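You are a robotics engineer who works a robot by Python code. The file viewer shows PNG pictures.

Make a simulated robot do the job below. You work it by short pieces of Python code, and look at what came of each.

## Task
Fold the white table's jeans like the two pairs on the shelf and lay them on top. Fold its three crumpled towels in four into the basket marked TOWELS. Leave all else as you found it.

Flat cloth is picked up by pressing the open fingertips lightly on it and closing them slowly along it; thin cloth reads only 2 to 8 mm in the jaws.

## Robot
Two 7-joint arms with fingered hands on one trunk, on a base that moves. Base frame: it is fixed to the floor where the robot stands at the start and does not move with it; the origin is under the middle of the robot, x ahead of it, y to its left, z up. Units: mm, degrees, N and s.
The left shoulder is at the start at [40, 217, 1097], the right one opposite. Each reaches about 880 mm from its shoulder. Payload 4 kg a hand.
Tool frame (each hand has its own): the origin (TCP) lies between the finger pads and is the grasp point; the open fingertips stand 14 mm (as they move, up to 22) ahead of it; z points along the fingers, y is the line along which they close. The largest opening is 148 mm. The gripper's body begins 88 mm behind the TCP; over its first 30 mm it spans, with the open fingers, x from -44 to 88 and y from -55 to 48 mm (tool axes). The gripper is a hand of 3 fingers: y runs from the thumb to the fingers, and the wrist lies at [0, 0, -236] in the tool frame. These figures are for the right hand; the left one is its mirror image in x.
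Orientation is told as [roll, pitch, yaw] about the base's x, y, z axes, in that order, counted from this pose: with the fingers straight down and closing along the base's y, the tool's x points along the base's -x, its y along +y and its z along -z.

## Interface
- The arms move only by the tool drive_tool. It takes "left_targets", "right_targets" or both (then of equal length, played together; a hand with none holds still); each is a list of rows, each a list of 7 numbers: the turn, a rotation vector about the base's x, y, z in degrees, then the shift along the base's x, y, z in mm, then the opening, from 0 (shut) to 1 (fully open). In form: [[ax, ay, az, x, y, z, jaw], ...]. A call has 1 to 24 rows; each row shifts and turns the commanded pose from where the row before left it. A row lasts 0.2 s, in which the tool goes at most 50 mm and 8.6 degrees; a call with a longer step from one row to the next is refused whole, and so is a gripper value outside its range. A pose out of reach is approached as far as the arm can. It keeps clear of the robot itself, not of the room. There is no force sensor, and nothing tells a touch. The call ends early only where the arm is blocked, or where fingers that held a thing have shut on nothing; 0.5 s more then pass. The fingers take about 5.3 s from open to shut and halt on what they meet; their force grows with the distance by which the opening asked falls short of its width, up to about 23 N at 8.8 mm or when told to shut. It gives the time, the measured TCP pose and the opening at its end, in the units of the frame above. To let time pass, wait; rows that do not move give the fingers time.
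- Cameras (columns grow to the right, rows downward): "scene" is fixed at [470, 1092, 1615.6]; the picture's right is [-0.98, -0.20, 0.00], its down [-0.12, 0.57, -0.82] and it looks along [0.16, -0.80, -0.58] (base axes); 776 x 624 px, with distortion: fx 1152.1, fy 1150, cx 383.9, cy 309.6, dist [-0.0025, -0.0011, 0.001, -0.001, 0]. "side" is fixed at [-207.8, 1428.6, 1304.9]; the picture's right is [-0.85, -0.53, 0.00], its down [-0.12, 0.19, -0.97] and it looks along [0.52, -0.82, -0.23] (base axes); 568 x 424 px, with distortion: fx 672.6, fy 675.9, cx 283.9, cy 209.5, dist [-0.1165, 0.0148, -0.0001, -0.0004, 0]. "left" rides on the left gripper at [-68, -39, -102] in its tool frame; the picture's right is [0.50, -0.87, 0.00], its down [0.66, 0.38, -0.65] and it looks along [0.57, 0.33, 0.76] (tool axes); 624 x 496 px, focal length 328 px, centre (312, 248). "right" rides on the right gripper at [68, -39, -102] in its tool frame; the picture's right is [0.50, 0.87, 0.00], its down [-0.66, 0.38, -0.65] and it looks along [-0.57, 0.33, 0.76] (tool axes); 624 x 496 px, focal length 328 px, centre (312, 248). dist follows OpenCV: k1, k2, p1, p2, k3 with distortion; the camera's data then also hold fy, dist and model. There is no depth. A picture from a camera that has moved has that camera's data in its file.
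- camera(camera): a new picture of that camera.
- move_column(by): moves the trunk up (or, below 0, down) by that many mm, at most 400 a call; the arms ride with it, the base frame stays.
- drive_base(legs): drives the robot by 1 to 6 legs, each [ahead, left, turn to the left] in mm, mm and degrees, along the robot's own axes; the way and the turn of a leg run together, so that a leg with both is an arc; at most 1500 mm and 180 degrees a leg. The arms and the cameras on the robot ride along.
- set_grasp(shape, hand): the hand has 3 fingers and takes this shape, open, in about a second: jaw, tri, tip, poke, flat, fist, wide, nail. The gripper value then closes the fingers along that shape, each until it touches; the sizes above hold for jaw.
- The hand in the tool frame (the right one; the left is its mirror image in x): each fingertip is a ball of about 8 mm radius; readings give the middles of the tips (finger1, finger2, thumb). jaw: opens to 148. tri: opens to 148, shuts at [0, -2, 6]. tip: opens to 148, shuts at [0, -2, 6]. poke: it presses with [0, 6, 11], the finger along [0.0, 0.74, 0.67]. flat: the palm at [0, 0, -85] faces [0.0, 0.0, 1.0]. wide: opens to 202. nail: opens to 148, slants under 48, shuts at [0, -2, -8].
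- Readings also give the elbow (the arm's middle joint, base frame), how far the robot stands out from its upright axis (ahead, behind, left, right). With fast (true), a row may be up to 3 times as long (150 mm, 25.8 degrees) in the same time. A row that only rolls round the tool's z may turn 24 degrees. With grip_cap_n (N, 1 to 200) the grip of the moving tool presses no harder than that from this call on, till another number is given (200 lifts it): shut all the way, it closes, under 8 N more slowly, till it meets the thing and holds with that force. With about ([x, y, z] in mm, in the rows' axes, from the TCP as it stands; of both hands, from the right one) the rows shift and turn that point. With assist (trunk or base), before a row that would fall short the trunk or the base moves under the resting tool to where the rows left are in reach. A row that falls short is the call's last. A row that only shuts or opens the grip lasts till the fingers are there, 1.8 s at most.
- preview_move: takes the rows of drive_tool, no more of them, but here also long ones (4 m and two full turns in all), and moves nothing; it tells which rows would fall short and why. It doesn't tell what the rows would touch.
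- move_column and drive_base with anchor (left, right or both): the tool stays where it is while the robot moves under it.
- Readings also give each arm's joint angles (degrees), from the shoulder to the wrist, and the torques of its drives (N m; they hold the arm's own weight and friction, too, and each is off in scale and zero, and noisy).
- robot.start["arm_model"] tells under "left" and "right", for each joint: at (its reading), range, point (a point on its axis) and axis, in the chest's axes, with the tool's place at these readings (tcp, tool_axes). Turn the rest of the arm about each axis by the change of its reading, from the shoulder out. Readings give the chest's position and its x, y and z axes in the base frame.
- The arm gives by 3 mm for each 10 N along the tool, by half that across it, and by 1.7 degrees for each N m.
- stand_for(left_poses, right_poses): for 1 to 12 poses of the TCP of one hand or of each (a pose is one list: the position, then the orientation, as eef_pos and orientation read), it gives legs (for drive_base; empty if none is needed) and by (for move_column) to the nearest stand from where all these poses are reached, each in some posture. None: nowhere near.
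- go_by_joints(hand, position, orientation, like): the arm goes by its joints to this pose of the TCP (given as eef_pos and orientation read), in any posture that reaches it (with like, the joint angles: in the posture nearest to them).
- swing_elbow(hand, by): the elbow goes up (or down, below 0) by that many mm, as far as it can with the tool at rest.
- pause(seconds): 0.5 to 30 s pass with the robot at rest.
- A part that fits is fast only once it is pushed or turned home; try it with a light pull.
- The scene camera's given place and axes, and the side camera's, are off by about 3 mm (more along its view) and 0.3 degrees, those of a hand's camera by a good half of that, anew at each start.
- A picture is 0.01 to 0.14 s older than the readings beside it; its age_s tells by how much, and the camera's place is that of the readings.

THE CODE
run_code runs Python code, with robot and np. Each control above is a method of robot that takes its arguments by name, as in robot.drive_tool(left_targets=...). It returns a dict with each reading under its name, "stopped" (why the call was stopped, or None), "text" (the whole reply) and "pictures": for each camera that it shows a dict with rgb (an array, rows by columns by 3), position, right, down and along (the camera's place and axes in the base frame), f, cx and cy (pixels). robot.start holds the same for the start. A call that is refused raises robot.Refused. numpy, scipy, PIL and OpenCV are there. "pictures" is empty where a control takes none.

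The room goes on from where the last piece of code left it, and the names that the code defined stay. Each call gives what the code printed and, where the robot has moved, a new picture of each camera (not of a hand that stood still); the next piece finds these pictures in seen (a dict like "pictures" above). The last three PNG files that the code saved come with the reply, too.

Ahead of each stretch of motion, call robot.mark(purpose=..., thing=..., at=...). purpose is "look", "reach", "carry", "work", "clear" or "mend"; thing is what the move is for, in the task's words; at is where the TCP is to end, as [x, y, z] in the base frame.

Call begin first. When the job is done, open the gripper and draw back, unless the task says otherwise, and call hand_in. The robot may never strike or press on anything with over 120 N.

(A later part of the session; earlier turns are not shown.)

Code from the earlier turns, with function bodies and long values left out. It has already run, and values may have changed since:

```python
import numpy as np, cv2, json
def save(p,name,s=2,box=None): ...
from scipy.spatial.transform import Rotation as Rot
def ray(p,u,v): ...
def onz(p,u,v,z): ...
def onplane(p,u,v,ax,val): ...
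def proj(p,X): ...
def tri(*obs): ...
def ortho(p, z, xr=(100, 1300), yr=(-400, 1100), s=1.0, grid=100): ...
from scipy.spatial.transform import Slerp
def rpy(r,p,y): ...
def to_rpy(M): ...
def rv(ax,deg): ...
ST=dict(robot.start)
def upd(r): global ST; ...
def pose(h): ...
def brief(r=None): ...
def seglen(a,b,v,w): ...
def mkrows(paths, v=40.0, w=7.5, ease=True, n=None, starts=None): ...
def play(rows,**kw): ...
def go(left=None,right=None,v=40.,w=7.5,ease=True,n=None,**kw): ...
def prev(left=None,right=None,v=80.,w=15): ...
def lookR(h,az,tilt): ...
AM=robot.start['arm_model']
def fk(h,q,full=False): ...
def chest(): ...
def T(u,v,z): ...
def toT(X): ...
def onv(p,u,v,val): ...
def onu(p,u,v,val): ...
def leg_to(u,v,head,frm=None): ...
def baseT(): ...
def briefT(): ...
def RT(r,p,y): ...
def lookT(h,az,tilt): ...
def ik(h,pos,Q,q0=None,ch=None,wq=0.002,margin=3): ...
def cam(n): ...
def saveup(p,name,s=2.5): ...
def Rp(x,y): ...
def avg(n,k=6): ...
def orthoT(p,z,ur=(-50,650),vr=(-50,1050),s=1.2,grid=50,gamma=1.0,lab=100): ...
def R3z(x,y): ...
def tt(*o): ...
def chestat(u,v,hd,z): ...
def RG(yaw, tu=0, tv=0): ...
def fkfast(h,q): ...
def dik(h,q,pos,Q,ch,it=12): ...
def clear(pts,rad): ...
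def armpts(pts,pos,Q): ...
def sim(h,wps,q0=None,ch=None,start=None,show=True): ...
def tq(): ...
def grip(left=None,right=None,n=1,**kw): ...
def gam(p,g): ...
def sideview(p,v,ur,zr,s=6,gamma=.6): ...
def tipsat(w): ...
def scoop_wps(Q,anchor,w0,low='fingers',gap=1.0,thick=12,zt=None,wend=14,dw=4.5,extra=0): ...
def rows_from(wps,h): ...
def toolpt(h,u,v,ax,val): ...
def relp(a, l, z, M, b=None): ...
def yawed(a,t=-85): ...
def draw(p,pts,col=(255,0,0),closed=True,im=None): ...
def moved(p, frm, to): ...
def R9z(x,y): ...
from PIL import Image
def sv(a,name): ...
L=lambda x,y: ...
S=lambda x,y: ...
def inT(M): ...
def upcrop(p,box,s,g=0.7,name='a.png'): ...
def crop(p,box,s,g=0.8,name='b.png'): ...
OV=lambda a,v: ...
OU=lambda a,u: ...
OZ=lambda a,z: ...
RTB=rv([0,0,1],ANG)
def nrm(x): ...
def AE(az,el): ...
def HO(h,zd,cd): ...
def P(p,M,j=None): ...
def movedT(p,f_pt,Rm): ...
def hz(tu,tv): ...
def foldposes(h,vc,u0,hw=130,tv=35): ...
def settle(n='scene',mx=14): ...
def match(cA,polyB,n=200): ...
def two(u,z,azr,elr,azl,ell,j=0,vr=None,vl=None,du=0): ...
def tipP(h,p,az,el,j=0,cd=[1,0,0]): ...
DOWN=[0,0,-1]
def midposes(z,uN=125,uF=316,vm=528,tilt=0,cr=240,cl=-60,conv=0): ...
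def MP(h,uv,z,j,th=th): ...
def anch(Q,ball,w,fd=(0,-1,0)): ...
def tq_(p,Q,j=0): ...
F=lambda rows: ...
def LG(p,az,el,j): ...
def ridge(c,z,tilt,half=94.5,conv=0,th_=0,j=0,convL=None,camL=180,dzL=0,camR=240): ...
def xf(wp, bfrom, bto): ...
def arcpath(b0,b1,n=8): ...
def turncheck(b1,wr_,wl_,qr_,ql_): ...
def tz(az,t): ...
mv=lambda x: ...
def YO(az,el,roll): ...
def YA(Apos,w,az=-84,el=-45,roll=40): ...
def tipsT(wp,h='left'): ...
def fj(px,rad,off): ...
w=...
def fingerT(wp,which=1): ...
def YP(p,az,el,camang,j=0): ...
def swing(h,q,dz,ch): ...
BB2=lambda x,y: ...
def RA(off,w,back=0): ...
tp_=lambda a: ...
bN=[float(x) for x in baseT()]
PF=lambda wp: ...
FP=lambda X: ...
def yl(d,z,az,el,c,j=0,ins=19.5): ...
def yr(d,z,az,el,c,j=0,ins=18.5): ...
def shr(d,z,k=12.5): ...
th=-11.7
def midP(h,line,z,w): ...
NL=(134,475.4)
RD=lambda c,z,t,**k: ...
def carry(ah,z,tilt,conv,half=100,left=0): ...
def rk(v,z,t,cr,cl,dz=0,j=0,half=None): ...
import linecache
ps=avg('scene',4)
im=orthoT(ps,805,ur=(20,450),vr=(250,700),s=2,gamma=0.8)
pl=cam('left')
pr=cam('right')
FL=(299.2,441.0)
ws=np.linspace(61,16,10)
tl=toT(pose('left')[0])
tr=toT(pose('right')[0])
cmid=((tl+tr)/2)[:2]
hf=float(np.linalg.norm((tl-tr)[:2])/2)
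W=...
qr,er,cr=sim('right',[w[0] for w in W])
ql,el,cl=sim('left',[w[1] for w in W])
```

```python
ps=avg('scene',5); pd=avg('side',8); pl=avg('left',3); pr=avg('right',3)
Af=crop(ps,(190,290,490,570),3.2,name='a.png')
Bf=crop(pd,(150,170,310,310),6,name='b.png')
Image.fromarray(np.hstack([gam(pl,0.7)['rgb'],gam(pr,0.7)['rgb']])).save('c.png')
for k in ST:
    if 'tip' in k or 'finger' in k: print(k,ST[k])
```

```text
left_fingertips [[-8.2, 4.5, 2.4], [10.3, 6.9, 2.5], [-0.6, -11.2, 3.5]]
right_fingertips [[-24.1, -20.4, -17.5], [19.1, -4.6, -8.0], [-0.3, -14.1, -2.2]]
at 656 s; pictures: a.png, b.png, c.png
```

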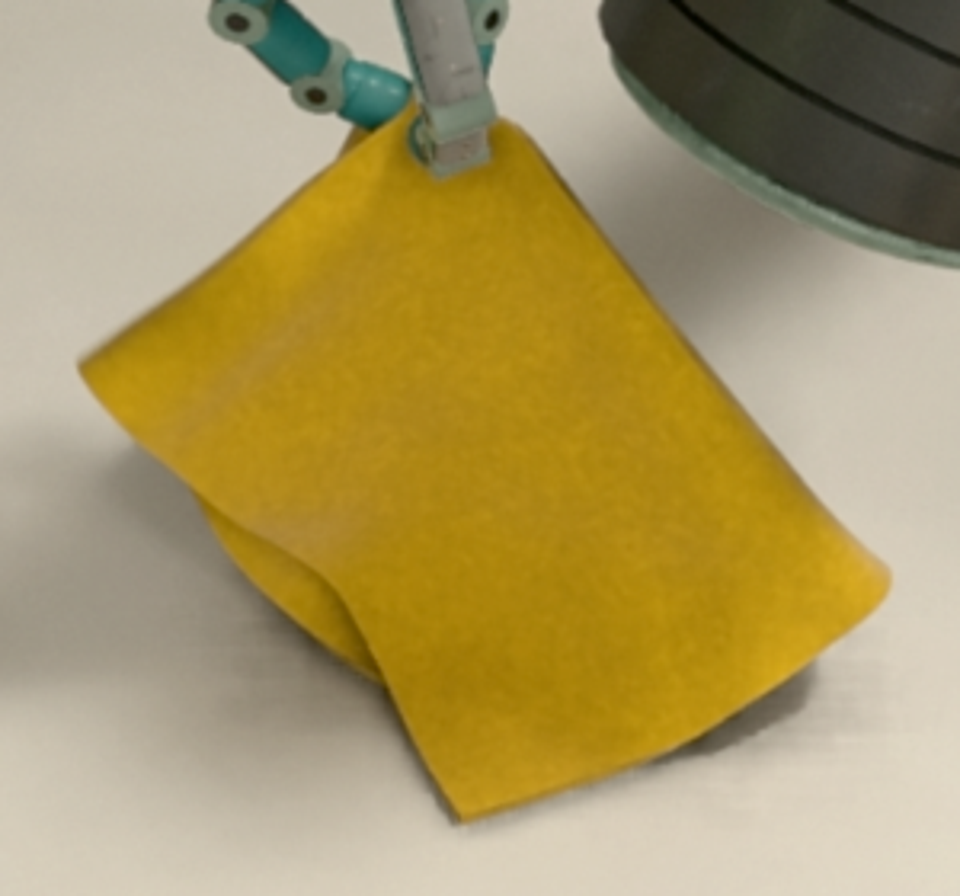

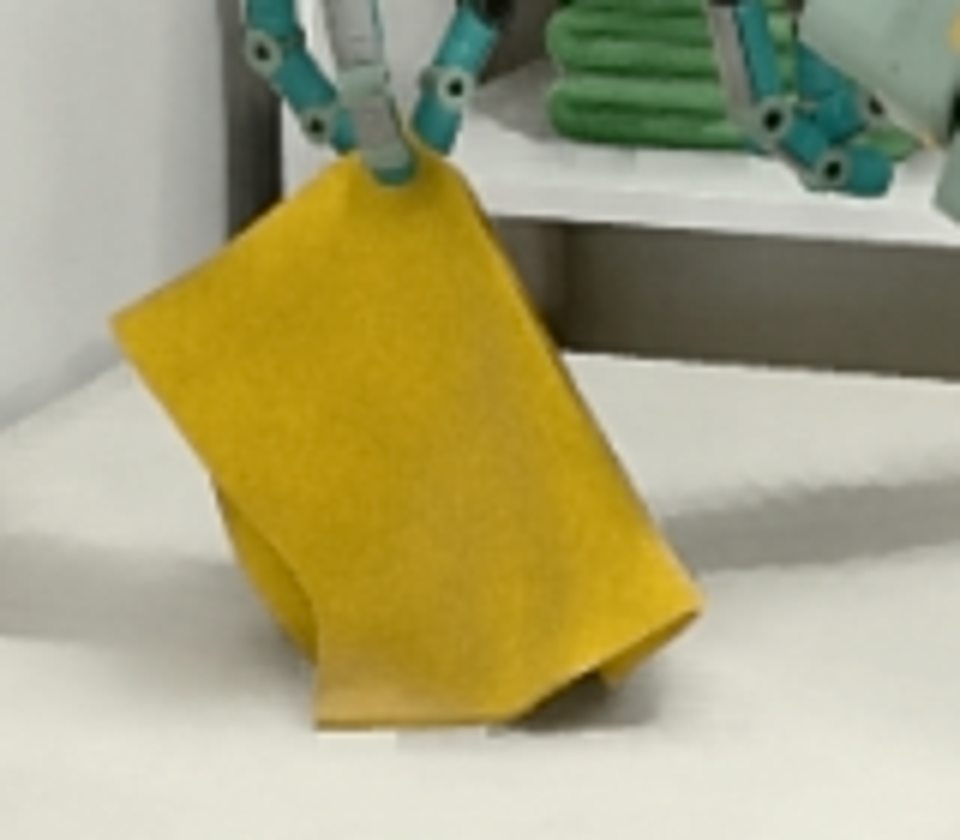

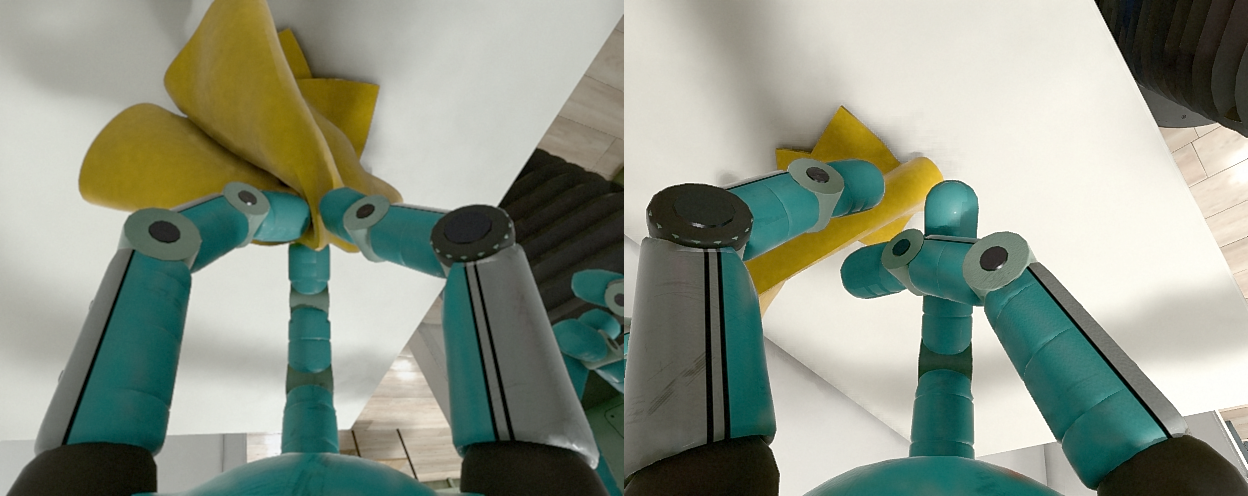

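```python
ks=sorted([k for k in linecache.cache if k.startswith('code') and k[4:].isdigit()],key=lambda k:int(k[4:]))
print('ridge end',tt(Af(889,578),Bf(700,610)))
print('front fold end',tt(Af(80,366),Bf(110,320)))
print('front corner',tt(Af(460,820),Bf(316,724)))
print('ridge top',tt(Af(522,130),Bf(455,170)))
Cf=crop(pr,(100,60,380,340),3.4,0.6,'a.png')
Df=crop(pl,(50,0,430,300),2.6,0.6,'b.png')
Ef=crop(pd,(200,240,290,300),11,0.6,'c.png')
```

```text
ridge end (array([151.6, 486. , 845.1]), [2.4, 2.4])
front fold end (array([387.4, 474.5, 931.9]), [2.5, 2.5])
front corner (array([282.5, 535.6, 804.2]), [1.0, 1.0])
ridge top (array([258. , 449. , 991.6]), [1.8, 1.8])
at 656 s; pictures: a.png, b.png, c.png
```

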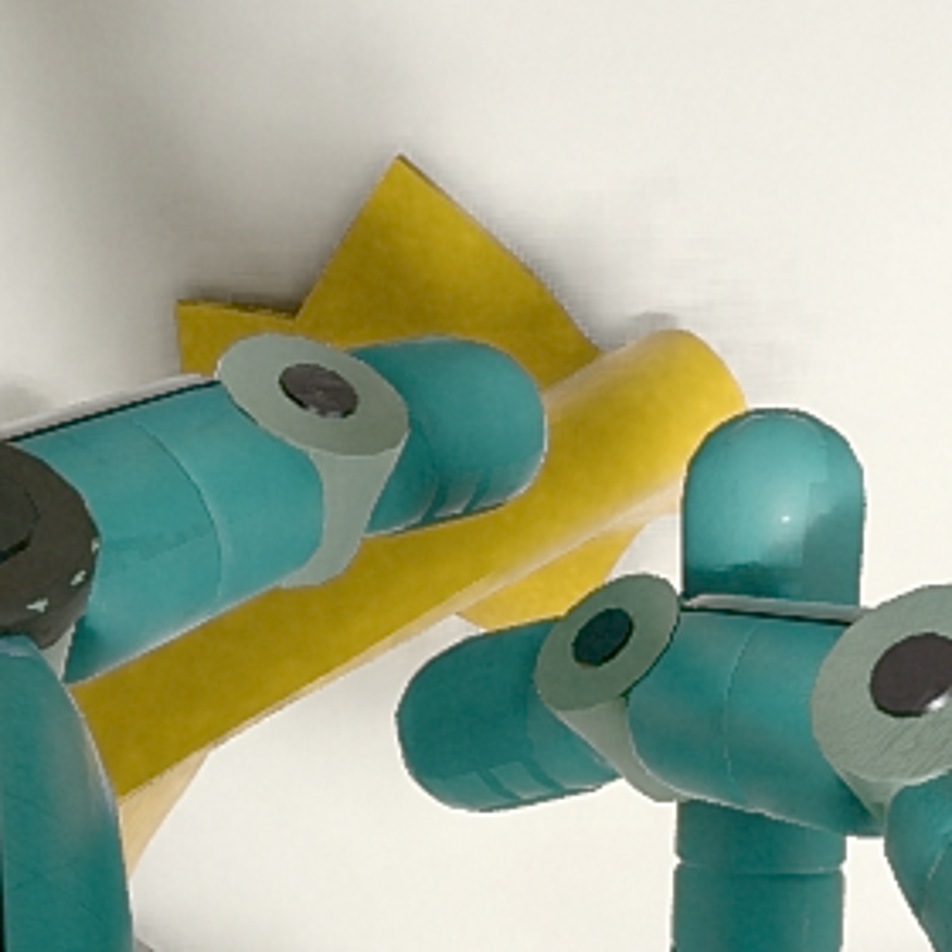

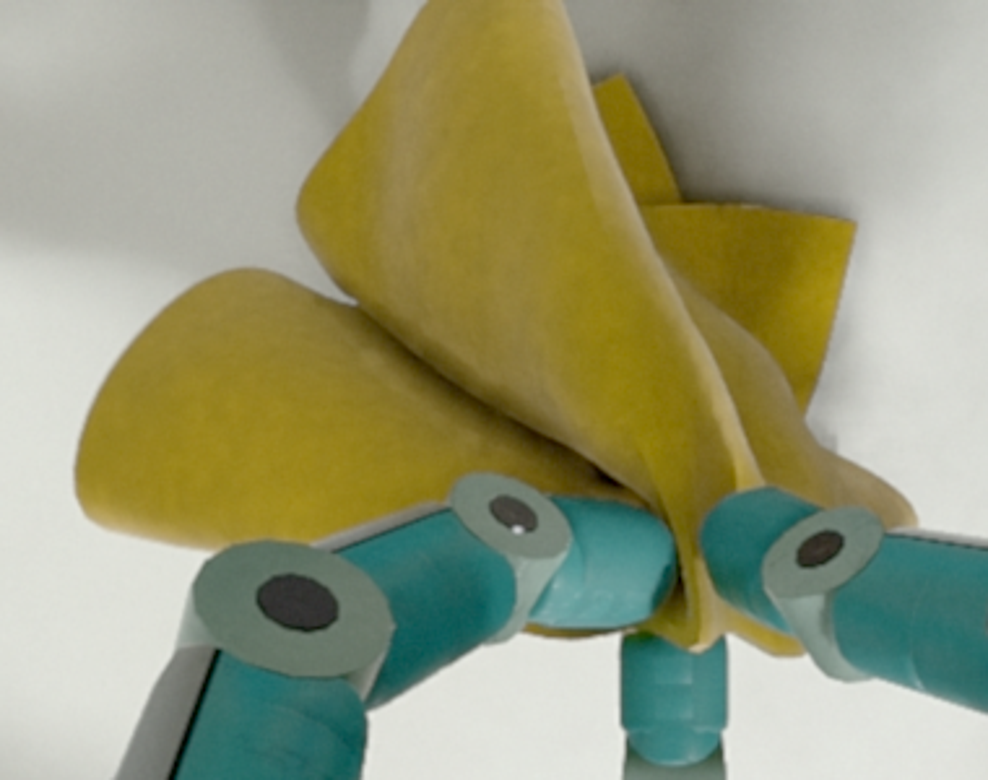

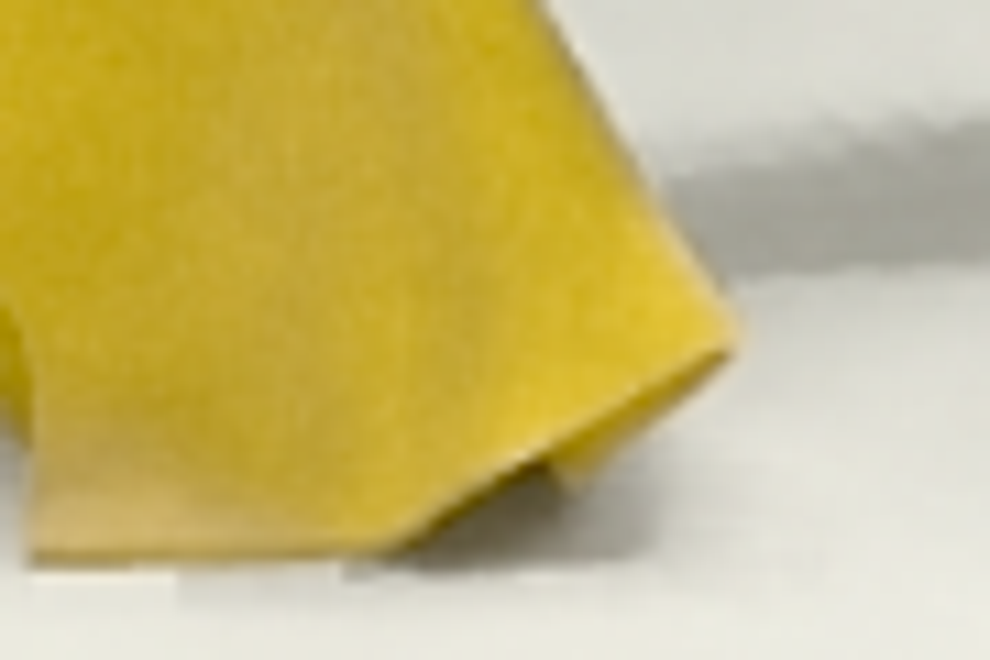

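```python
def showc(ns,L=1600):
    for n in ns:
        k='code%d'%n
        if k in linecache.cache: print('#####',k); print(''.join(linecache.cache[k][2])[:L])
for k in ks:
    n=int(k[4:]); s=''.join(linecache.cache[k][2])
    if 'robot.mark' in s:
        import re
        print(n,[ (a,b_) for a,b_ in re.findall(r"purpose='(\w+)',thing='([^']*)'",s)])
```

```text
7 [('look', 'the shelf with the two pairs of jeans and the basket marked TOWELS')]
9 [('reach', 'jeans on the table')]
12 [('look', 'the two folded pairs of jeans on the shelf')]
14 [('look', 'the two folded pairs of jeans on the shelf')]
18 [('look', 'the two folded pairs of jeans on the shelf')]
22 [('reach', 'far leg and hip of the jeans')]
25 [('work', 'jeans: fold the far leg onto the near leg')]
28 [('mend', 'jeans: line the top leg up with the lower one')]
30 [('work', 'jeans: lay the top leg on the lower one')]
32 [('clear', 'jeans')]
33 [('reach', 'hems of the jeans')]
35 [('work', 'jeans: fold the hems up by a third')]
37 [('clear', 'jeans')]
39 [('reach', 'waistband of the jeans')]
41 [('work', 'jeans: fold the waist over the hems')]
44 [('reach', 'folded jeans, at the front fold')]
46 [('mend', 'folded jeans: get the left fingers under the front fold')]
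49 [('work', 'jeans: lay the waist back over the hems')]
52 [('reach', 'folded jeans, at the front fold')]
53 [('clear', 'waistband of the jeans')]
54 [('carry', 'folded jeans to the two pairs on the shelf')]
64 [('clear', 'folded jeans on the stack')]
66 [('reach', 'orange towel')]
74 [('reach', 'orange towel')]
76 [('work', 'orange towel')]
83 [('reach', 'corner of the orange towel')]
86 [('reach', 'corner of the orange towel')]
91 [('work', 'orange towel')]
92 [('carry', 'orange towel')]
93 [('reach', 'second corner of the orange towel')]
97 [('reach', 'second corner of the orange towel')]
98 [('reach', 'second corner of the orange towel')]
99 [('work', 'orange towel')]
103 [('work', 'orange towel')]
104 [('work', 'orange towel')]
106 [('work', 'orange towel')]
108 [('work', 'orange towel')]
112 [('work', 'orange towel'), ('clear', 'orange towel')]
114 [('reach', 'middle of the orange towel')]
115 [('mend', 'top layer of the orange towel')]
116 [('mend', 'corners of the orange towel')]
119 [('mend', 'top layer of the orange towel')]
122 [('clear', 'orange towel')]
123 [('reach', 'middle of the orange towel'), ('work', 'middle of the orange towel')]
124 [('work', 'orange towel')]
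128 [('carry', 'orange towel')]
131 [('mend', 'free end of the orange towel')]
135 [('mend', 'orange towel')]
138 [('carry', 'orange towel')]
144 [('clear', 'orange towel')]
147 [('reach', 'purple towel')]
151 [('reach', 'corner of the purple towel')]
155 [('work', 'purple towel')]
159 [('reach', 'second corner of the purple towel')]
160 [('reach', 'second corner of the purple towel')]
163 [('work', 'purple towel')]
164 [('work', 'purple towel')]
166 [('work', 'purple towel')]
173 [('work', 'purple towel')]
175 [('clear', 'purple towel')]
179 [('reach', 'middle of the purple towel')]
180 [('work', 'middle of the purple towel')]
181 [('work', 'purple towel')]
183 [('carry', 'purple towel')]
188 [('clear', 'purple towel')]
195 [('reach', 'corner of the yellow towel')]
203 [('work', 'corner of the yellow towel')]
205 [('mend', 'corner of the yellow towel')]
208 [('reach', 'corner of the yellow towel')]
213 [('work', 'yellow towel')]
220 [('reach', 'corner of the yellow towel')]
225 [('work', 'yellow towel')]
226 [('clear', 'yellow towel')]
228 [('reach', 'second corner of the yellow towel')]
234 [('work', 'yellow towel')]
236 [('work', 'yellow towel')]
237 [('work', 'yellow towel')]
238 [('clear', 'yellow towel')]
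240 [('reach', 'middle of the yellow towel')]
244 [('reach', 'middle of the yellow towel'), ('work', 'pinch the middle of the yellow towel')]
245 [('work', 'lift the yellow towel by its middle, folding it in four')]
at 656 s; pictures: none, as the robot has not moved
```

```python
print(bN)
for nm,c in dict(frontouter=(400,157),frontedge1=(597,352),frontedge2=(298,318),inner=(178,302),b1=(643,528),b2=(612,575),b3=(470,622),b4=(540,625)).items():
    print(nm,OZ(Cf(*c),803))
print('left cam',OZ(Df(855,222),803),OZ(Df(622,75),803))
print('side tip',OZ(Ef(572,490),803), OZ(Ef(572,490),810), OZ(Ef(572,490),820))
print(tt(Ef(572,490),Cf(643,528)))
sv(orthoT(pr,803,(100,450),(300,620),3,25,gamma=0.7,lab=50),'a.png')
sv(orthoT(pl,803,(100,450),(300,620),3,25,gamma=0.7,lab=50),'b.png')
```

```text
[-304.2, 691.8, -4.7]
frontouter [198. 394. 803.]
frontedge1 [192. 466. 803.]
frontedge2 [258. 403. 803.]
inner [285. 376. 803.]
b1 [220. 516. 803.]
b2 [240. 522. 803.]
b3 [295. 507. 803.]
b4 [275. 522. 803.]
left cam [201. 397. 803.] [287. 380. 803.]
side tip [195. 466. 803.] [188. 484. 810.] [179. 511. 820.]
(array([192.4, 506.7, 824.7]), [13.5, 13.5])
at 656 s; pictures: a.png, b.png
```

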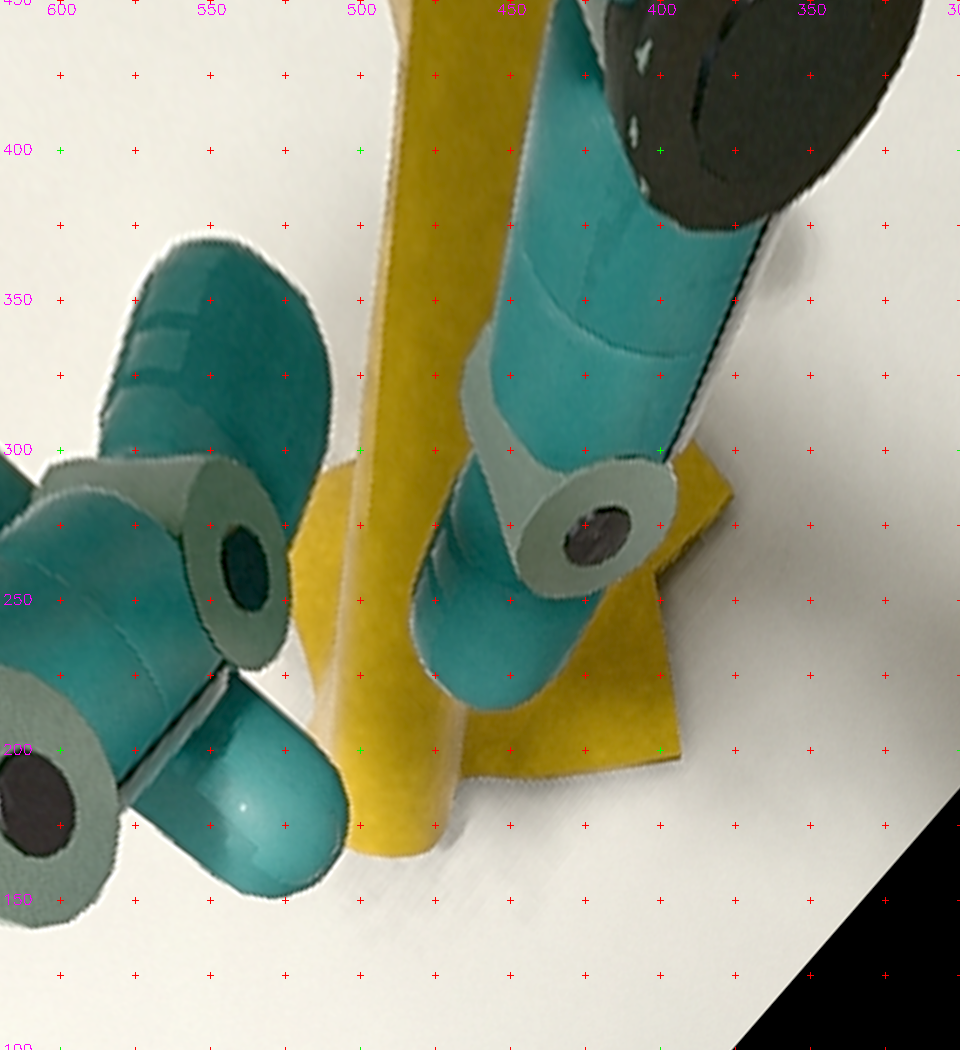

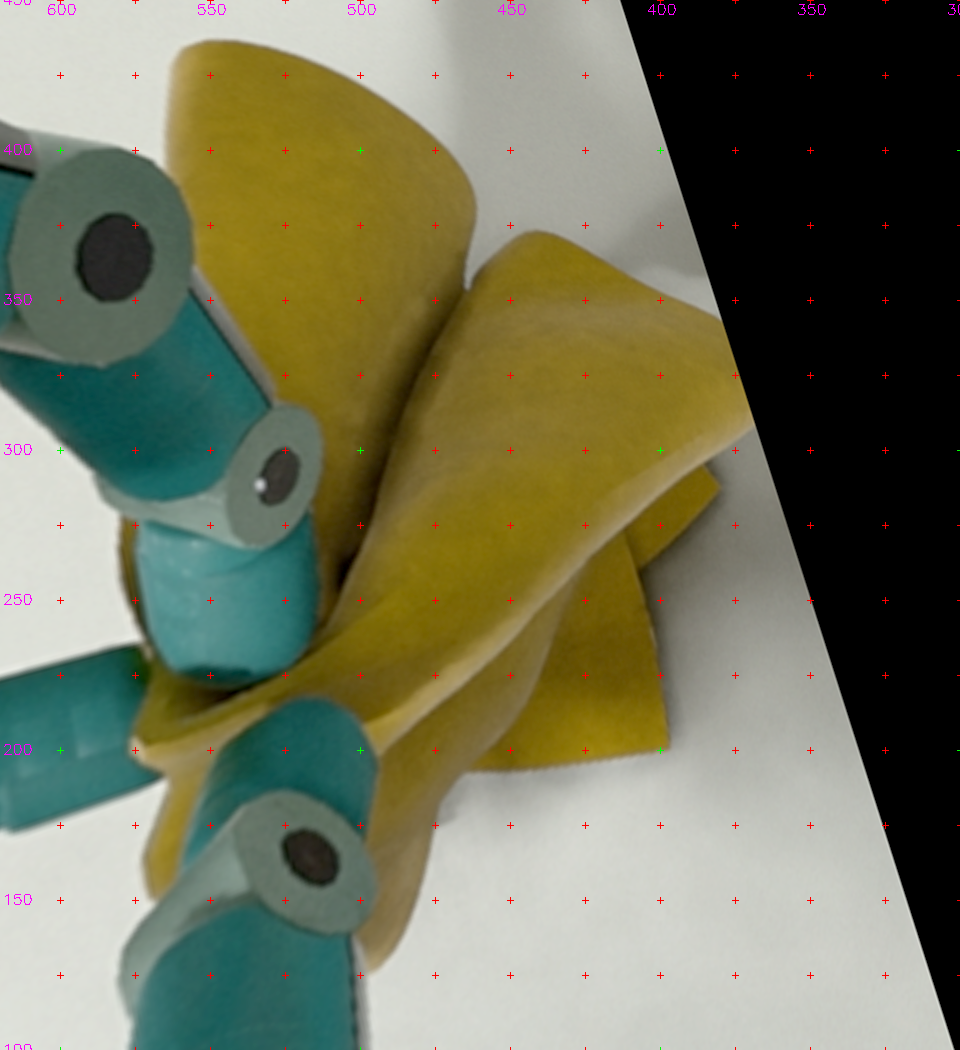

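```python
print(AM['left']['range'],AM['right']['range'])
def HT(h,zd,td):
    # fingers along zd, thumb toward td (table frame)
    z=nrm(zd); t=np.array(td,float); t=nrm(t-z*(t@z)); y=-t; x=np.cross(y,z)
    return RTB@np.c_[x,y,z]
print(np.abs(HT('right',hz(7,0),[1,0,0])-RG(90,7,0)).max())
def handpts(h,pos,Q,w):
    s=1 if h=='right' else -1; r_=8+w/2; mj=np.interp(w,[0,47,84],[38,58,65]); L_=[];R_=[]
    for rad in ((-.866,.5,0),(.866,.5,0),(0,-1,0)):
        for a,z,rr in ((r_,6,8),(r_+14,-12,10),(mj,-45,12),(45,-80,12)):
            L_.append(toT(pos+Q@(np.array(rad)*a+[0,0,z]))); R_.append(rr)
    L_.append(toT(pos+Q@np.array([68*s,-39,-105.]))); R_.append(22)
    L_.append(toT(pos+Q@np.array([0,0,-110.]))); R_.append(50)
    return np.array(L_),np.array(R_)
def sim2(wl,wr,ql=None,qr=None,ch=None,sl=None,sr=None,show=True):
    ch=ch if ch is not None else chest()
    q={'left':np.array(ST['left_joint angles'] if ql is None else ql,float),'right':np.array(ST['right_joint angles'] if qr is None else qr,float)}
    a={}
    for h,s0 in (('left',sl),('right',sr)):
        if s0 is None: p,M,_,_=fkfast(h,q[h]); s0=(ch[0]+ch[1]@p,ch[1]@M)
        a[h]=s0
    worst=[0,1e9,1e9]
    for bl,br in zip(wl,wr):
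        bb={'left':bl,'right':br}; n=max(1,int(np.ceil(max(seglen(a[h],bb[h],30,7) for h in bb)))); me={'left':0,'right':0}; cl=(1e9,''); dd=1e9
        for s in np.linspace(0,1,n+1)[1:]:
            S={}
            for h in bb:
                pos=a[h][0]+(bb[h][0]-a[h][0])*s; Q=Slerp([0,1],Rot.from_matrix([a[h][1],bb[h][1]]))(s).as_matrix()
                q[h],e,pts=dik(h,q[h],pos,Q,ch); me[h]=max(me[h],e); A_,r_=armpts(pts,pos,Q); cl=min(cl,clear(A_,r_))
                B_,rb=handpts(h,pos,Q,148*(bb[h][2] or 0)); S[h]=(np.vstack([A_,B_]),np.concatenate([r_,rb]))
            D_=np.linalg.norm(S['left'][0][:,None]-S['right'][0][None],axis=2)-S['left'][1][:,None]-S['right'][1][None]; dd=min(dd,D_.min())
        if show: print(' L',toT(bl[0]).round(0),q['left'].round(0).astype(int),round(me['left'],1),' R',toT(br[0]).round(0),q['right'].round(0).astype(int),round(me['right'],1),cl,'gap',round(dd))
        worst=[max(worst[0],*me.values()),min(worst[1],cl[0]),min(worst[2],dd)]; a=bb
    return q['left'],q['right'],np.round(worst,1)
def TA(h,ball,w,zd,td):
    Q=HT(h,zd,td); r_=8+max(w,0)/2
    return (T(*ball)-Q@np.array([0,-r_,6.]),Q,max(w,0)/148)
def TP(h,tip,zd,td,j=0):
    Q=HT(h,zd,td); return (T(*tip)-6*Q[:,2],Q,j)
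lean=lambda az,t: nrm(AE(az,0)*np.tan(np.radians(t))+[0,0,-1])
QL0=pose('left')[1]
KB=np.array([199,395.]); aR=np.array([222,416,810.])
wr=[TA('right',(175,400,930),40,lean(6,8),AE(-30,0)),TA('right',(215,392,855),40,lean(6,6),AE(4,0)),TA('right',aR,40,lean(6,5),AE(6,0))]
wl=[(T(305,448,985),QL0,0),(T(335,455,960),QL0,0),(T(335,455,960),QL0,0)]
ql,qr,w=sim2(wl,wr); print(w)
QLd=HO('left',DOWN,AE(-60-25,0))
wr2=[TP('right',(200,405,835),lean(0,8),AE(-5,0)),TP('right',(150,345,850),lean(-30,15),AE(-30,0)),TP('right',(150,345,850),lean(-30,15),AE(-30,0)),TP('right',(150,345,850),lean(-30,15),AE(-30,0)),TP('right',(150,345,850),lean(-30,15),AE(-30,0))]
wl2=[(T(345,440,930),QL0,0),(T(375,385,835),QLd,0),P((375,400,900),HO('left',DOWN,AE(-70,0)),0.3),TA('left',(290,510,880),40,lean(-60,5),AE(-60,0)),TA('left',(285,505,810),40,lean(-60,5),AE(-60,0))]
print(RTB.T@QLd@[0,-1,0])
ql2,qr2,w=sim2(wl2,wr2,ql,qr,sl=wl[-1],sr=wr[-1]); print(w)
```

```text
[[-66.0, 170.0], [-23.0, 147.0], [-147.0, 147.0], [2.0, 144.0], [-164.0, 164.0], [-164.0, 164.0], [-172.0, 172.0]] [[-66.0, 170.0], [-23.0, 147.0], [-147.0, 147.0], [2.0, 144.0], [-164.0, 164.0], [-164.0, 164.0], [-172.0, 172.0]]
2.7755575615628914e-16
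Traceback (most recent call last):
  File "code257", line 45, in <module>
    ql,qr,w=sim2(wl,wr); print(w)
            ~~~~^^^^^^^
  File "code257", line 20, in sim2
    if s0 is None: p,M,_,_=fkfast(h,q[h]); s0=(ch[0]+ch[1]@p,ch[1]@M)
                           ~~~~~~^^^^^^^^
  File "code21", line 10, in fkfast
    return Rc@TC[h]+t,Rc@TA[h],pts,axs
                         ~~^^^
TypeError: 'function' object is not subscriptable
at 656 s; pictures: none, as the robot has not moved
```

```python
TH=TA
TA={h:Rot.from_matrix(np.array(AM[h]['tool_axes']).T).as_matrix() for h in AM}
wr=[TH('right',(175,400,930),40,lean(6,8),AE(-30,0)),TH('right',(215,392,855),40,lean(6,6),AE(4,0)),TH('right',aR,40,lean(6,5),AE(6,0))]
wl=[(T(305,448,985),QL0,0),(T(335,455,960),QL0,0),(T(335,455,960),QL0,0)]
print('thumb now R',RTB.T@pose('right')[1]@[0,-1,0],'L',RTB.T@QL0@[0,-1,0])
ql,qr,w=sim2(wl,wr); print(w)
QLd=HO('left',DOWN,AE(-60-25,0))
wr2=[TP('right',(200,405,835),lean(0,8),AE(-5,0)),TP('right',(150,345,850),lean(-30,15),AE(-30,0)),TP('right',(150,345,850),lean(-30,15),AE(-30,0)),TP('right',(150,345,850),lean(-30,15),AE(-30,0)),TP('right',(150,345,850),lean(-30,15),AE(-30,0))]
wl2=[(T(345,440,930),QL0,0),(T(375,385,835),QLd,0),P((375,400,900),HO('left',DOWN,AE(-70,0)),0.3),TH('left',(290,510,880),40,lean(-60,5),AE(-60,0)),TH('left',(285,505,810),40,lean(-60,5),AE(-60,0))]
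ql2,qr2,w=sim2(wl2,wr2,ql,qr,sl=wl[-1],sr=wr[-1]); print(w)
```

```text
thumb now R [ 0.3 -0.9  0.2] L [-0.7 -0.7  0.2]
 L [305. 448. 985.] [ 118   27 -122   63  -79   99  -99] 0.1  R [150. 414. 933.] [ 103    3  -91   84 -114  102   43] 0.0 (202, 'wall') gap 69
 L [335. 455. 960.] [ 114   26 -123   56  -79   99 -105] 0.2  R [187. 390. 858.] [  97   -1  -98   71 -112   95    2] 0.0 (133, 'table') gap 89
 L [335. 455. 960.] [ 114   26 -123   56  -79   99 -105] 0.2  R [194. 413. 814.] [  93   -5 -100   68 -114   92    2] 0.0 (89, 'table') gap 73
[ 0.2 89.  68.7]
 L [345. 440. 930.] [ 110   23 -123   50  -78   98 -107] 0.0  R [199. 405. 841.] [  95   -3  -98   71 -115   93   14] 0.0 (102, 'table') gap 82
 L [375. 385. 835.] [  93    2 -129   12  -83  102 -133] 6.4  R [149. 346. 856.] [  97    9  -98   92 -127   95   48] 0.0 (111, 'table') gap 64
 L [375. 400. 900.] [  99    4 -131   14  -85  110 -122] 3.3  R [149. 346. 856.] [  97    9  -98   92 -127   95   48] 0.0 (128, 'table') gap 67
 L [276. 535. 884.] [ 120   41 -129   99  -93   77    3] 0.2  R [149. 346. 856.] [  97    9  -98   92 -127   95   48] 0.0 (128, 'table') gap 117
 L [271. 530. 814.] [ 112   40 -130  100  -97   69   10] 0.0  R [149. 346. 856.] [  97    9  -98   92 -127   95   48] 0.0 (89, 'table') gap 120
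[ 6.4 89.  64.2]
at 656 s; pictures: none, as the robot has not moved
```

```python
def layW(Cn,thY,path,hw=130,inR=0,inL=0):
    e=AE(thY,0); f=AE(thY+90,0); C=np.array([Cn[0],Cn[1],0.]); WL=[];WR=[]
    for d,z,t,k in path:
        zr=nrm(e*np.tan(np.radians(t))+f*np.tan(np.radians(inR*k))+[0,0,-1]); zl=nrm(e*np.tan(np.radians(t))-f*np.tan(np.radians(inL*k))+[0,0,-1])
        WR.append(TP('right',C+d*e-hw*f+[0,0,z],zr,e)); WL.append(TP('left',C+d*e+hw*f+[0,0,z],zl,e))
    return WL,WR
pathL=[(60,950,15,0.3),(40,1100,28,0.7),(15,1255,42,1),(18,1228,40,1),(95,1201,38,1),(170,1148,35,1),(258,1050,32,0.8),(270,1006,30,0.7),(202,996,25,0.6),(118,948,22,0.4),(55,875,22,0.2),(25,826,28,0)]
b0=[float(x) for x in baseT()]
for bb_,Cn,thY in [(b0,(125,470),-22),(b0,(120,490),-15),((-300,680,-10),(118,500),-10)]:
    for inn in (0,25):
        ch=chestat(*bb_,1073)
        WL,WR=layW(Cn,thY,pathL,inR=inn,inL=inn)
        print(bb_,Cn,thY,inn)
        a_,b_,w=sim2(WL,WR,ql2,qr2,ch=ch,sl=wl2[-1],sr=wr2[-1],show=(inn==25)); print(w)
```

```text
[-296.8, 643.3, -37.0] (125, 470) -22 0
[  3.4  93.  122.4]
[-296.8, 643.3, -37.0] (125, 470) -22 25
 L [228. 569. 956.] [ 133   51 -127  120 -103   78   55] 0.0  R [130. 327. 956.] [ 103   18  -90   93 -115   96   33] 0.0 (112, 'table') gap 132
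 L [ 209.  578. 1105.] [ 151   57 -119  121  -98   85   55] 0.0  R [ 110.  334. 1105.] [ 113   25  -78   98 -112   96   39] 0.0 (134, 'up1') gap 183
 L [ 185.  588. 1259.] [ 164   53 -113  111  -96   93   53] 0.0  R [  86.  343. 1259.] [ 124   26  -70   93 -110   99   41] 0.0 (134, 'up1') gap 196
 L [ 188.  587. 1232.] [ 162   55 -113  114  -96   91   55] 0.0  R [  89.  342. 1232.] [ 122   27  -71   96 -110   98   42] 0.0 (142, 'up1') gap 201
 L [ 259.  558. 1205.] [ 153   54 -116  105  -97   84   49] 0.0  R [ 160.  313. 1205.] [ 117   21  -74   81 -111   94   33] 0.0 (145, 'up1') gap 201
 L [ 329.  530. 1153.] [ 141   52 -117   95  -95   76   42] 0.0  R [ 230.  285. 1153.] [ 111   13  -77   64 -109   89   21] 0.0 (159, 'up1') gap 203
 L [ 411.  497. 1055.] [ 126   46 -119   81  -94   67   34] 0.0  R [ 312.  252. 1055.] [ 104   -3  -80   29 -108   85    0] 0.1 (187, 'up1') gap 198
 L [ 422.  492. 1011.] [ 121   44 -120   79  -95   65   34] 0.0  R [ 323.  248. 1011.] [ 101  -12  -81   12 -108   84  -11] 0.3 (175, 'wall') gap 195
 L [ 359.  517. 1001.] [ 127   48 -123   94  -98   70   40] 0.0  R [ 261.  273. 1001.] [ 101    7  -85   56 -113   88   13] 0.0 (194, 'wall') gap 192
 L [281. 548. 953.] [ 130   51 -127  114 -108   72   56] 0.0  R [183. 305. 953.] [ 100   16  -88   85 -119   89   31] 0.0 (171, 'up1') gap 184
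 L [223. 571. 881.] [ 126   50 -132  130 -125   72   76] 0.0  R [125. 329. 881.] [  96   19  -94  104 -130   90   47] 0.0 (147, 'table') gap 171
 L [194. 582. 831.] [ 119   43 -137  140 -148   81   95] 0.0  R [ 97. 341. 831.] [  94   19 -101  116 -147   91   60] 0.1 (93, 'table') gap 140
[  0.3  93.  132.4]
[-296.8, 643.3, -37.0] (120, 490) -15 0
[ 14.3  93.  120.6]
[-296.8, 643.3, -37.0] (120, 490) -15 25
 L [210. 601. 956.] [ 137   55 -128  127 -106   82   64] 0.0  R [143. 349. 956.] [ 103   15  -90   90 -113   95   27] 0.0 (109, 'table') gap 129
 L [ 190.  607. 1105.] [ 155   59 -120  127 -101   91   63] 0.0  R [ 122.  353. 1105.] [ 112   22  -77   95 -109   95   32] 0.0 (142, 'up1') gap 183
 L [ 165.  615. 1259.] [ 169   53 -113  116  -99  100   60] 0.0  R [  97.  360. 1259.] [ 123   24  -69   91 -107   97   35] 0.0 (141, 'up1') gap 196
 L [ 168.  614. 1232.] [ 167   55 -113  119  -99   98   62] 0.0  R [ 100.  359. 1232.] [ 120   25  -69   93 -107   96   36] 0.0 (145, 'up1') gap 201
 L [ 243.  594. 1205.] [ 158   56 -117  112 -101   91   56] 0.0  R [ 174.  339. 1205.] [ 116   17  -73   77 -107   92   26] 0.0 (151, 'up1') gap 201
 L [ 315.  574. 1153.] [ 147   57 -119  103 -101   82   50] 0.0  R [ 247.  319. 1153.] [ 111    8  -76   58 -106   90   13] 0.0 (172, 'up1') gap 203
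 L [ 400.  551. 1055.] [ 131   53 -122   92 -102   70   44] 0.0  R [ 332.  297. 1055.] [ 105  -14  -79   12 -104   87  -15] 5.0 (204, 'wall') gap 198
 L [ 412.  548. 1011.] [ 127   52 -123   90 -102   68   44] 0.0  R [ 344.  294. 1011.] [ 101  -15  -80   12 -106   84  -15] 14.0 (191, 'wall') gap 195
 L [ 347.  565. 1001.] [ 132   54 -125  103 -104   74   49] 0.0  R [ 279.  311. 1001.] [ 101    1  -84   50 -111   88    5] 0.2 (210, 'wall') gap 192
 L [266. 587. 953.] [ 134   56 -129  122 -113   77   64] 0.0  R [198. 334. 953.] [  99   12  -87   82 -117   89   25] 0.0 (186, 'up1') gap 184
 L [205. 602. 881.] [ 127   53 -132  137 -129   79   84] 0.0  R [137. 350. 881.] [  95   17  -93  102 -129   88   41] 0.0 (147, 'table') gap 171
 L [175. 610. 831.] [ 118   43 -136  143 -148   87  101] 14.3  R [108. 359. 831.] [  92   18 -100  114 -145   89   54] 0.1 (93, 'table') gap 135
[ 14.3  93.  129.1]
(-300, 680, -10) (118, 500) -10 0
[  0.2  93.  119.5]
(-300, 680, -10) (118, 500) -10 25
 L [198. 619. 956.] [ 123   18 -116  104  -95   71   61] 0.0  R [153. 361. 956.] [ 108   52  -95  110 -114   97   31] 0.1 (107, 'table') gap 127
 L [ 178.  623. 1105.] [ 137   26 -107  109  -93   72   65] 0.0  R [ 132.  364. 1105.] [ 121   57  -85  111 -108  101   32] 0.0 (120, 'up1') gap 183
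 L [ 152.  628. 1259.] [ 150   28 -101  102  -90   78   65] 0.0  R [ 106.  368. 1259.] [ 135   55  -79  103 -107  107   33] 0.0 (119, 'up1') gap 196
 L [ 155.  628. 1232.] [ 148   29 -102  105  -91   76   67] 0.0  R [ 109.  367. 1232.] [ 131   56  -79  106 -106  105   34] 0.0 (123, 'up1') gap 201
 L [ 231.  614. 1205.] [ 139   26 -105   94  -91   73   58] 0.0  R [ 185.  354. 1205.] [ 124   51  -82   94 -107   99   27] 0.0 (127, 'up1') gap 201
 L [ 305.  601. 1153.] [ 129   22 -106   82  -90   69   49] 0.0  R [ 259.  341. 1153.] [ 116   46  -83   82 -106   92   20] 0.0 (140, 'up1') gap 203
 L [ 392.  585. 1055.] [ 116   14 -109   63  -90   66   35] 0.0  R [ 346.  326. 1055.] [ 106   37  -87   65 -108   84   11] 0.0 (162, 'up1') gap 198
 L [ 404.  583. 1011.] [ 112   11 -111   59  -91   66   33] 0.0  R [ 358.  324. 1011.] [ 102   35  -88   63 -108   82    9] 0.0 (203, 'wall') gap 195
 L [ 337.  595. 1001.] [ 117   16 -113   77  -92   67   43] 0.0  R [ 292.  336. 1001.] [ 105   42  -90   80 -111   87   17] 0.0 (180, 'up1') gap 192
 L [255. 609. 953.] [ 120   18 -117   98 -100   66   61] 0.0  R [209. 351. 953.] [ 105   50  -94  104 -117   89   30] 0.0 (154, 'up1') gap 184
 L [193. 619. 881.] [ 118   15 -122  113 -115   65   83] 0.0  R [147. 362. 881.] [ 100   54  -98  121 -130   88   45] 0.0 (147, 'table') gap 171
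 L [162. 624. 831.] [ 116    7 -128  122 -133   70  102] 0.1  R [117. 368. 831.] [  95   54 -105  133 -150   91   58] 0.1 (93, 'table') gap 140
[  0.1  93.  126.8]
at 656 s; pictures: none, as the robot has not moved
```

```python
robot.mark(purpose='mend',thing='top corner of the yellow towel',at=list(wr[-1][0]))
r=go(left=wl[:2],right=wr[:2],v=22,w=7.5); briefT(); print(ST['right_fingertips'],ST['left_fingertips'])
pr=avg('right',4); pl=avg('left',3); ps=avg('scene',3)
sv(orthoT(pr,803,(120,330),(310,520),4.5,25,gamma=0.7,lab=25),'a.png')
```

```text
left T [335.3 454.7 960.5] rpyT [-11.7   0.4 -42.2] open 19.8 elbowT [ 200.   718.7 1202. ] q [115.1, 26.9, -123.0, 57.6, -79.2, 98.9, -103.8]
right T [186.  390.  857.4] rpyT [-5.6 -0.3 94.3] open 39.4 elbowT [ -85.8  253.9 1116. ] q [97.3, -0.4, -97.8, 72.7, -112.3, 95.4, 2.6]
baseT [-296.8  643.3  -37. ] chest z 1073.0 t 659.1 stopped None
[[24.5, 13.1, 5.9], [-24.3, 13.5, 5.5], [0.2, -28.8, 6.2]] [[-8.2, 4.5, 2.4], [10.3, 6.9, 2.5], [-0.6, -11.2, 3.5]]
at 659 s; pictures: scene, right, left, side, a.png
```

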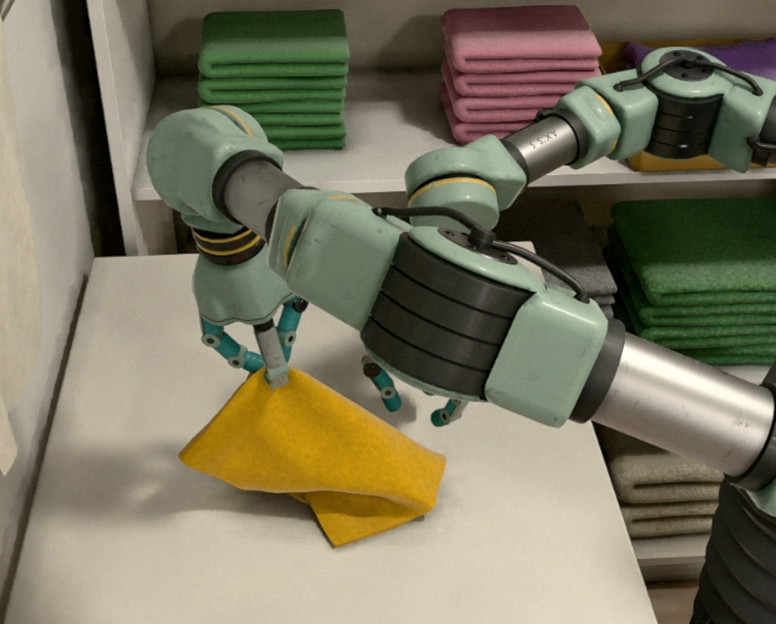

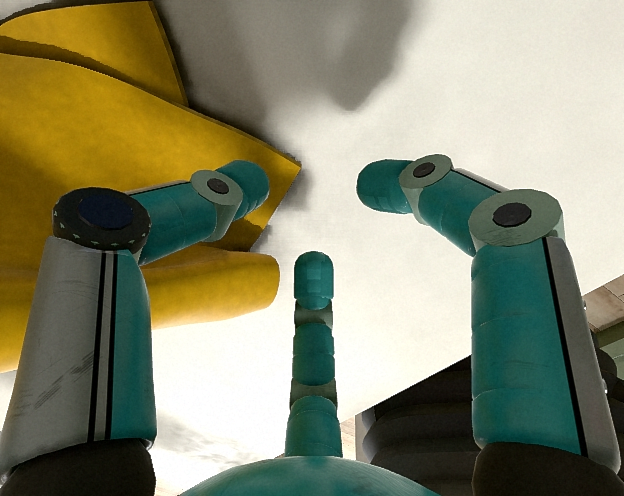

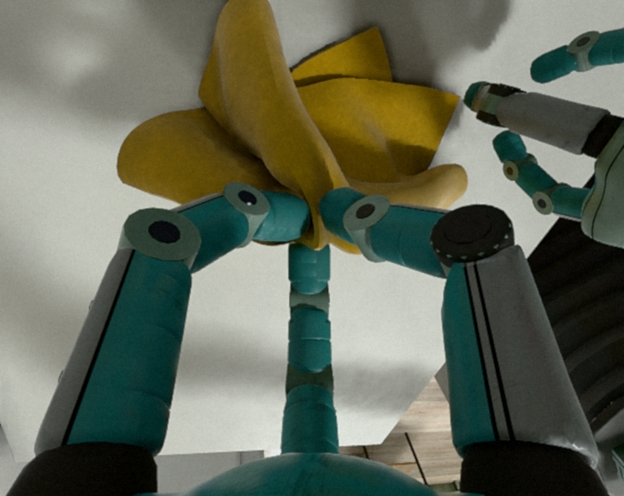

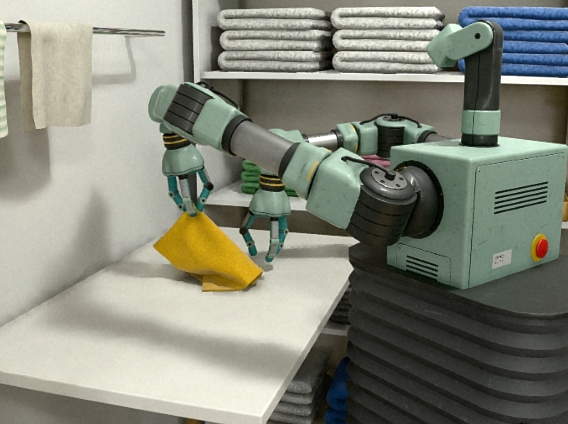

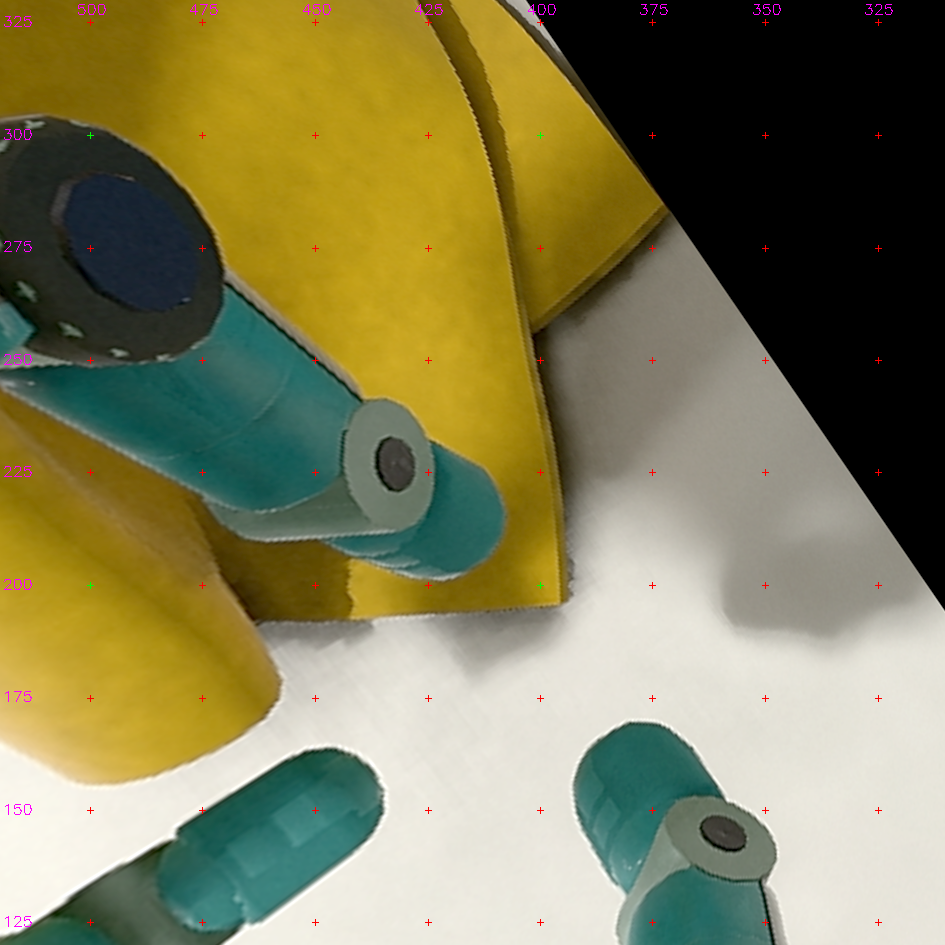

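```python
aR=np.array([220,415.5,810.]); zdR=lean(4,5); tdR=AE(4,0)
r=go(right=[TH('right',aR+[0,-4,18],40,zdR,tdR),TH('right',aR,40,zdR,tdR)],v=11,w=5); briefT()
wps=[TH('right',aR+[0,0,-0.15*i],w,zdR,tdR) for i,w in enumerate([35,30,25,20,15,10])]
upd(robot.drive_tool(right_targets=F(rows_from(wps,'right'))))
grip(right=0.0,n=1); briefT(); print(ST['right_fingertips'])
pr=avg('right',3); A=crop(pr,(150,80,480,340),3.2,0.8,'a.png')
```

```text
left T [334.9 454.7 960.9] rpyT [-11.6   0.4 -42.2] open 19.8 elbowT [ 200.   718.7 1202. ] q [115.1, 26.8, -123.0, 57.4, -79.2, 99.0, -103.9]
right T [191.9 413.1 816.9] rpyT [-5.4 -0.2 94.1] open 40.3 elbowT [ -72.6  271.  1089. ] q [93.2, -3.8, -99.3, 70.7, -114.4, 92.5, 5.8]
baseT [-296.8  643.3  -37. ] chest z 1073.1 t 661.2 stopped None
left T [334.8 454.8 960.9] rpyT [-11.6   0.4 -42.2] open 19.8 elbowT [ 201.   718.4 1202. ] q [115.0, 26.8, -123.0, 57.4, -79.2, 99.0, -104.0]
right T [205.5 415.2 813.9] rpyT [-4.8 -0.1 93.9] open 18.9 elbowT [ -65.   287.6 1086. ] q [92.8, -6.7, -99.8, 64.6, -113.4, 92.9, 2.4]
baseT [-296.8  643.3  -37. ] chest z 1073.0 t 663.5 stopped None
[[8.2, 5.3, 1.6], [-4.8, 6.3, 0.9], [-0.3, -10.4, 1.5]]
at 664 s; pictures: scene, right, side, a.png
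```

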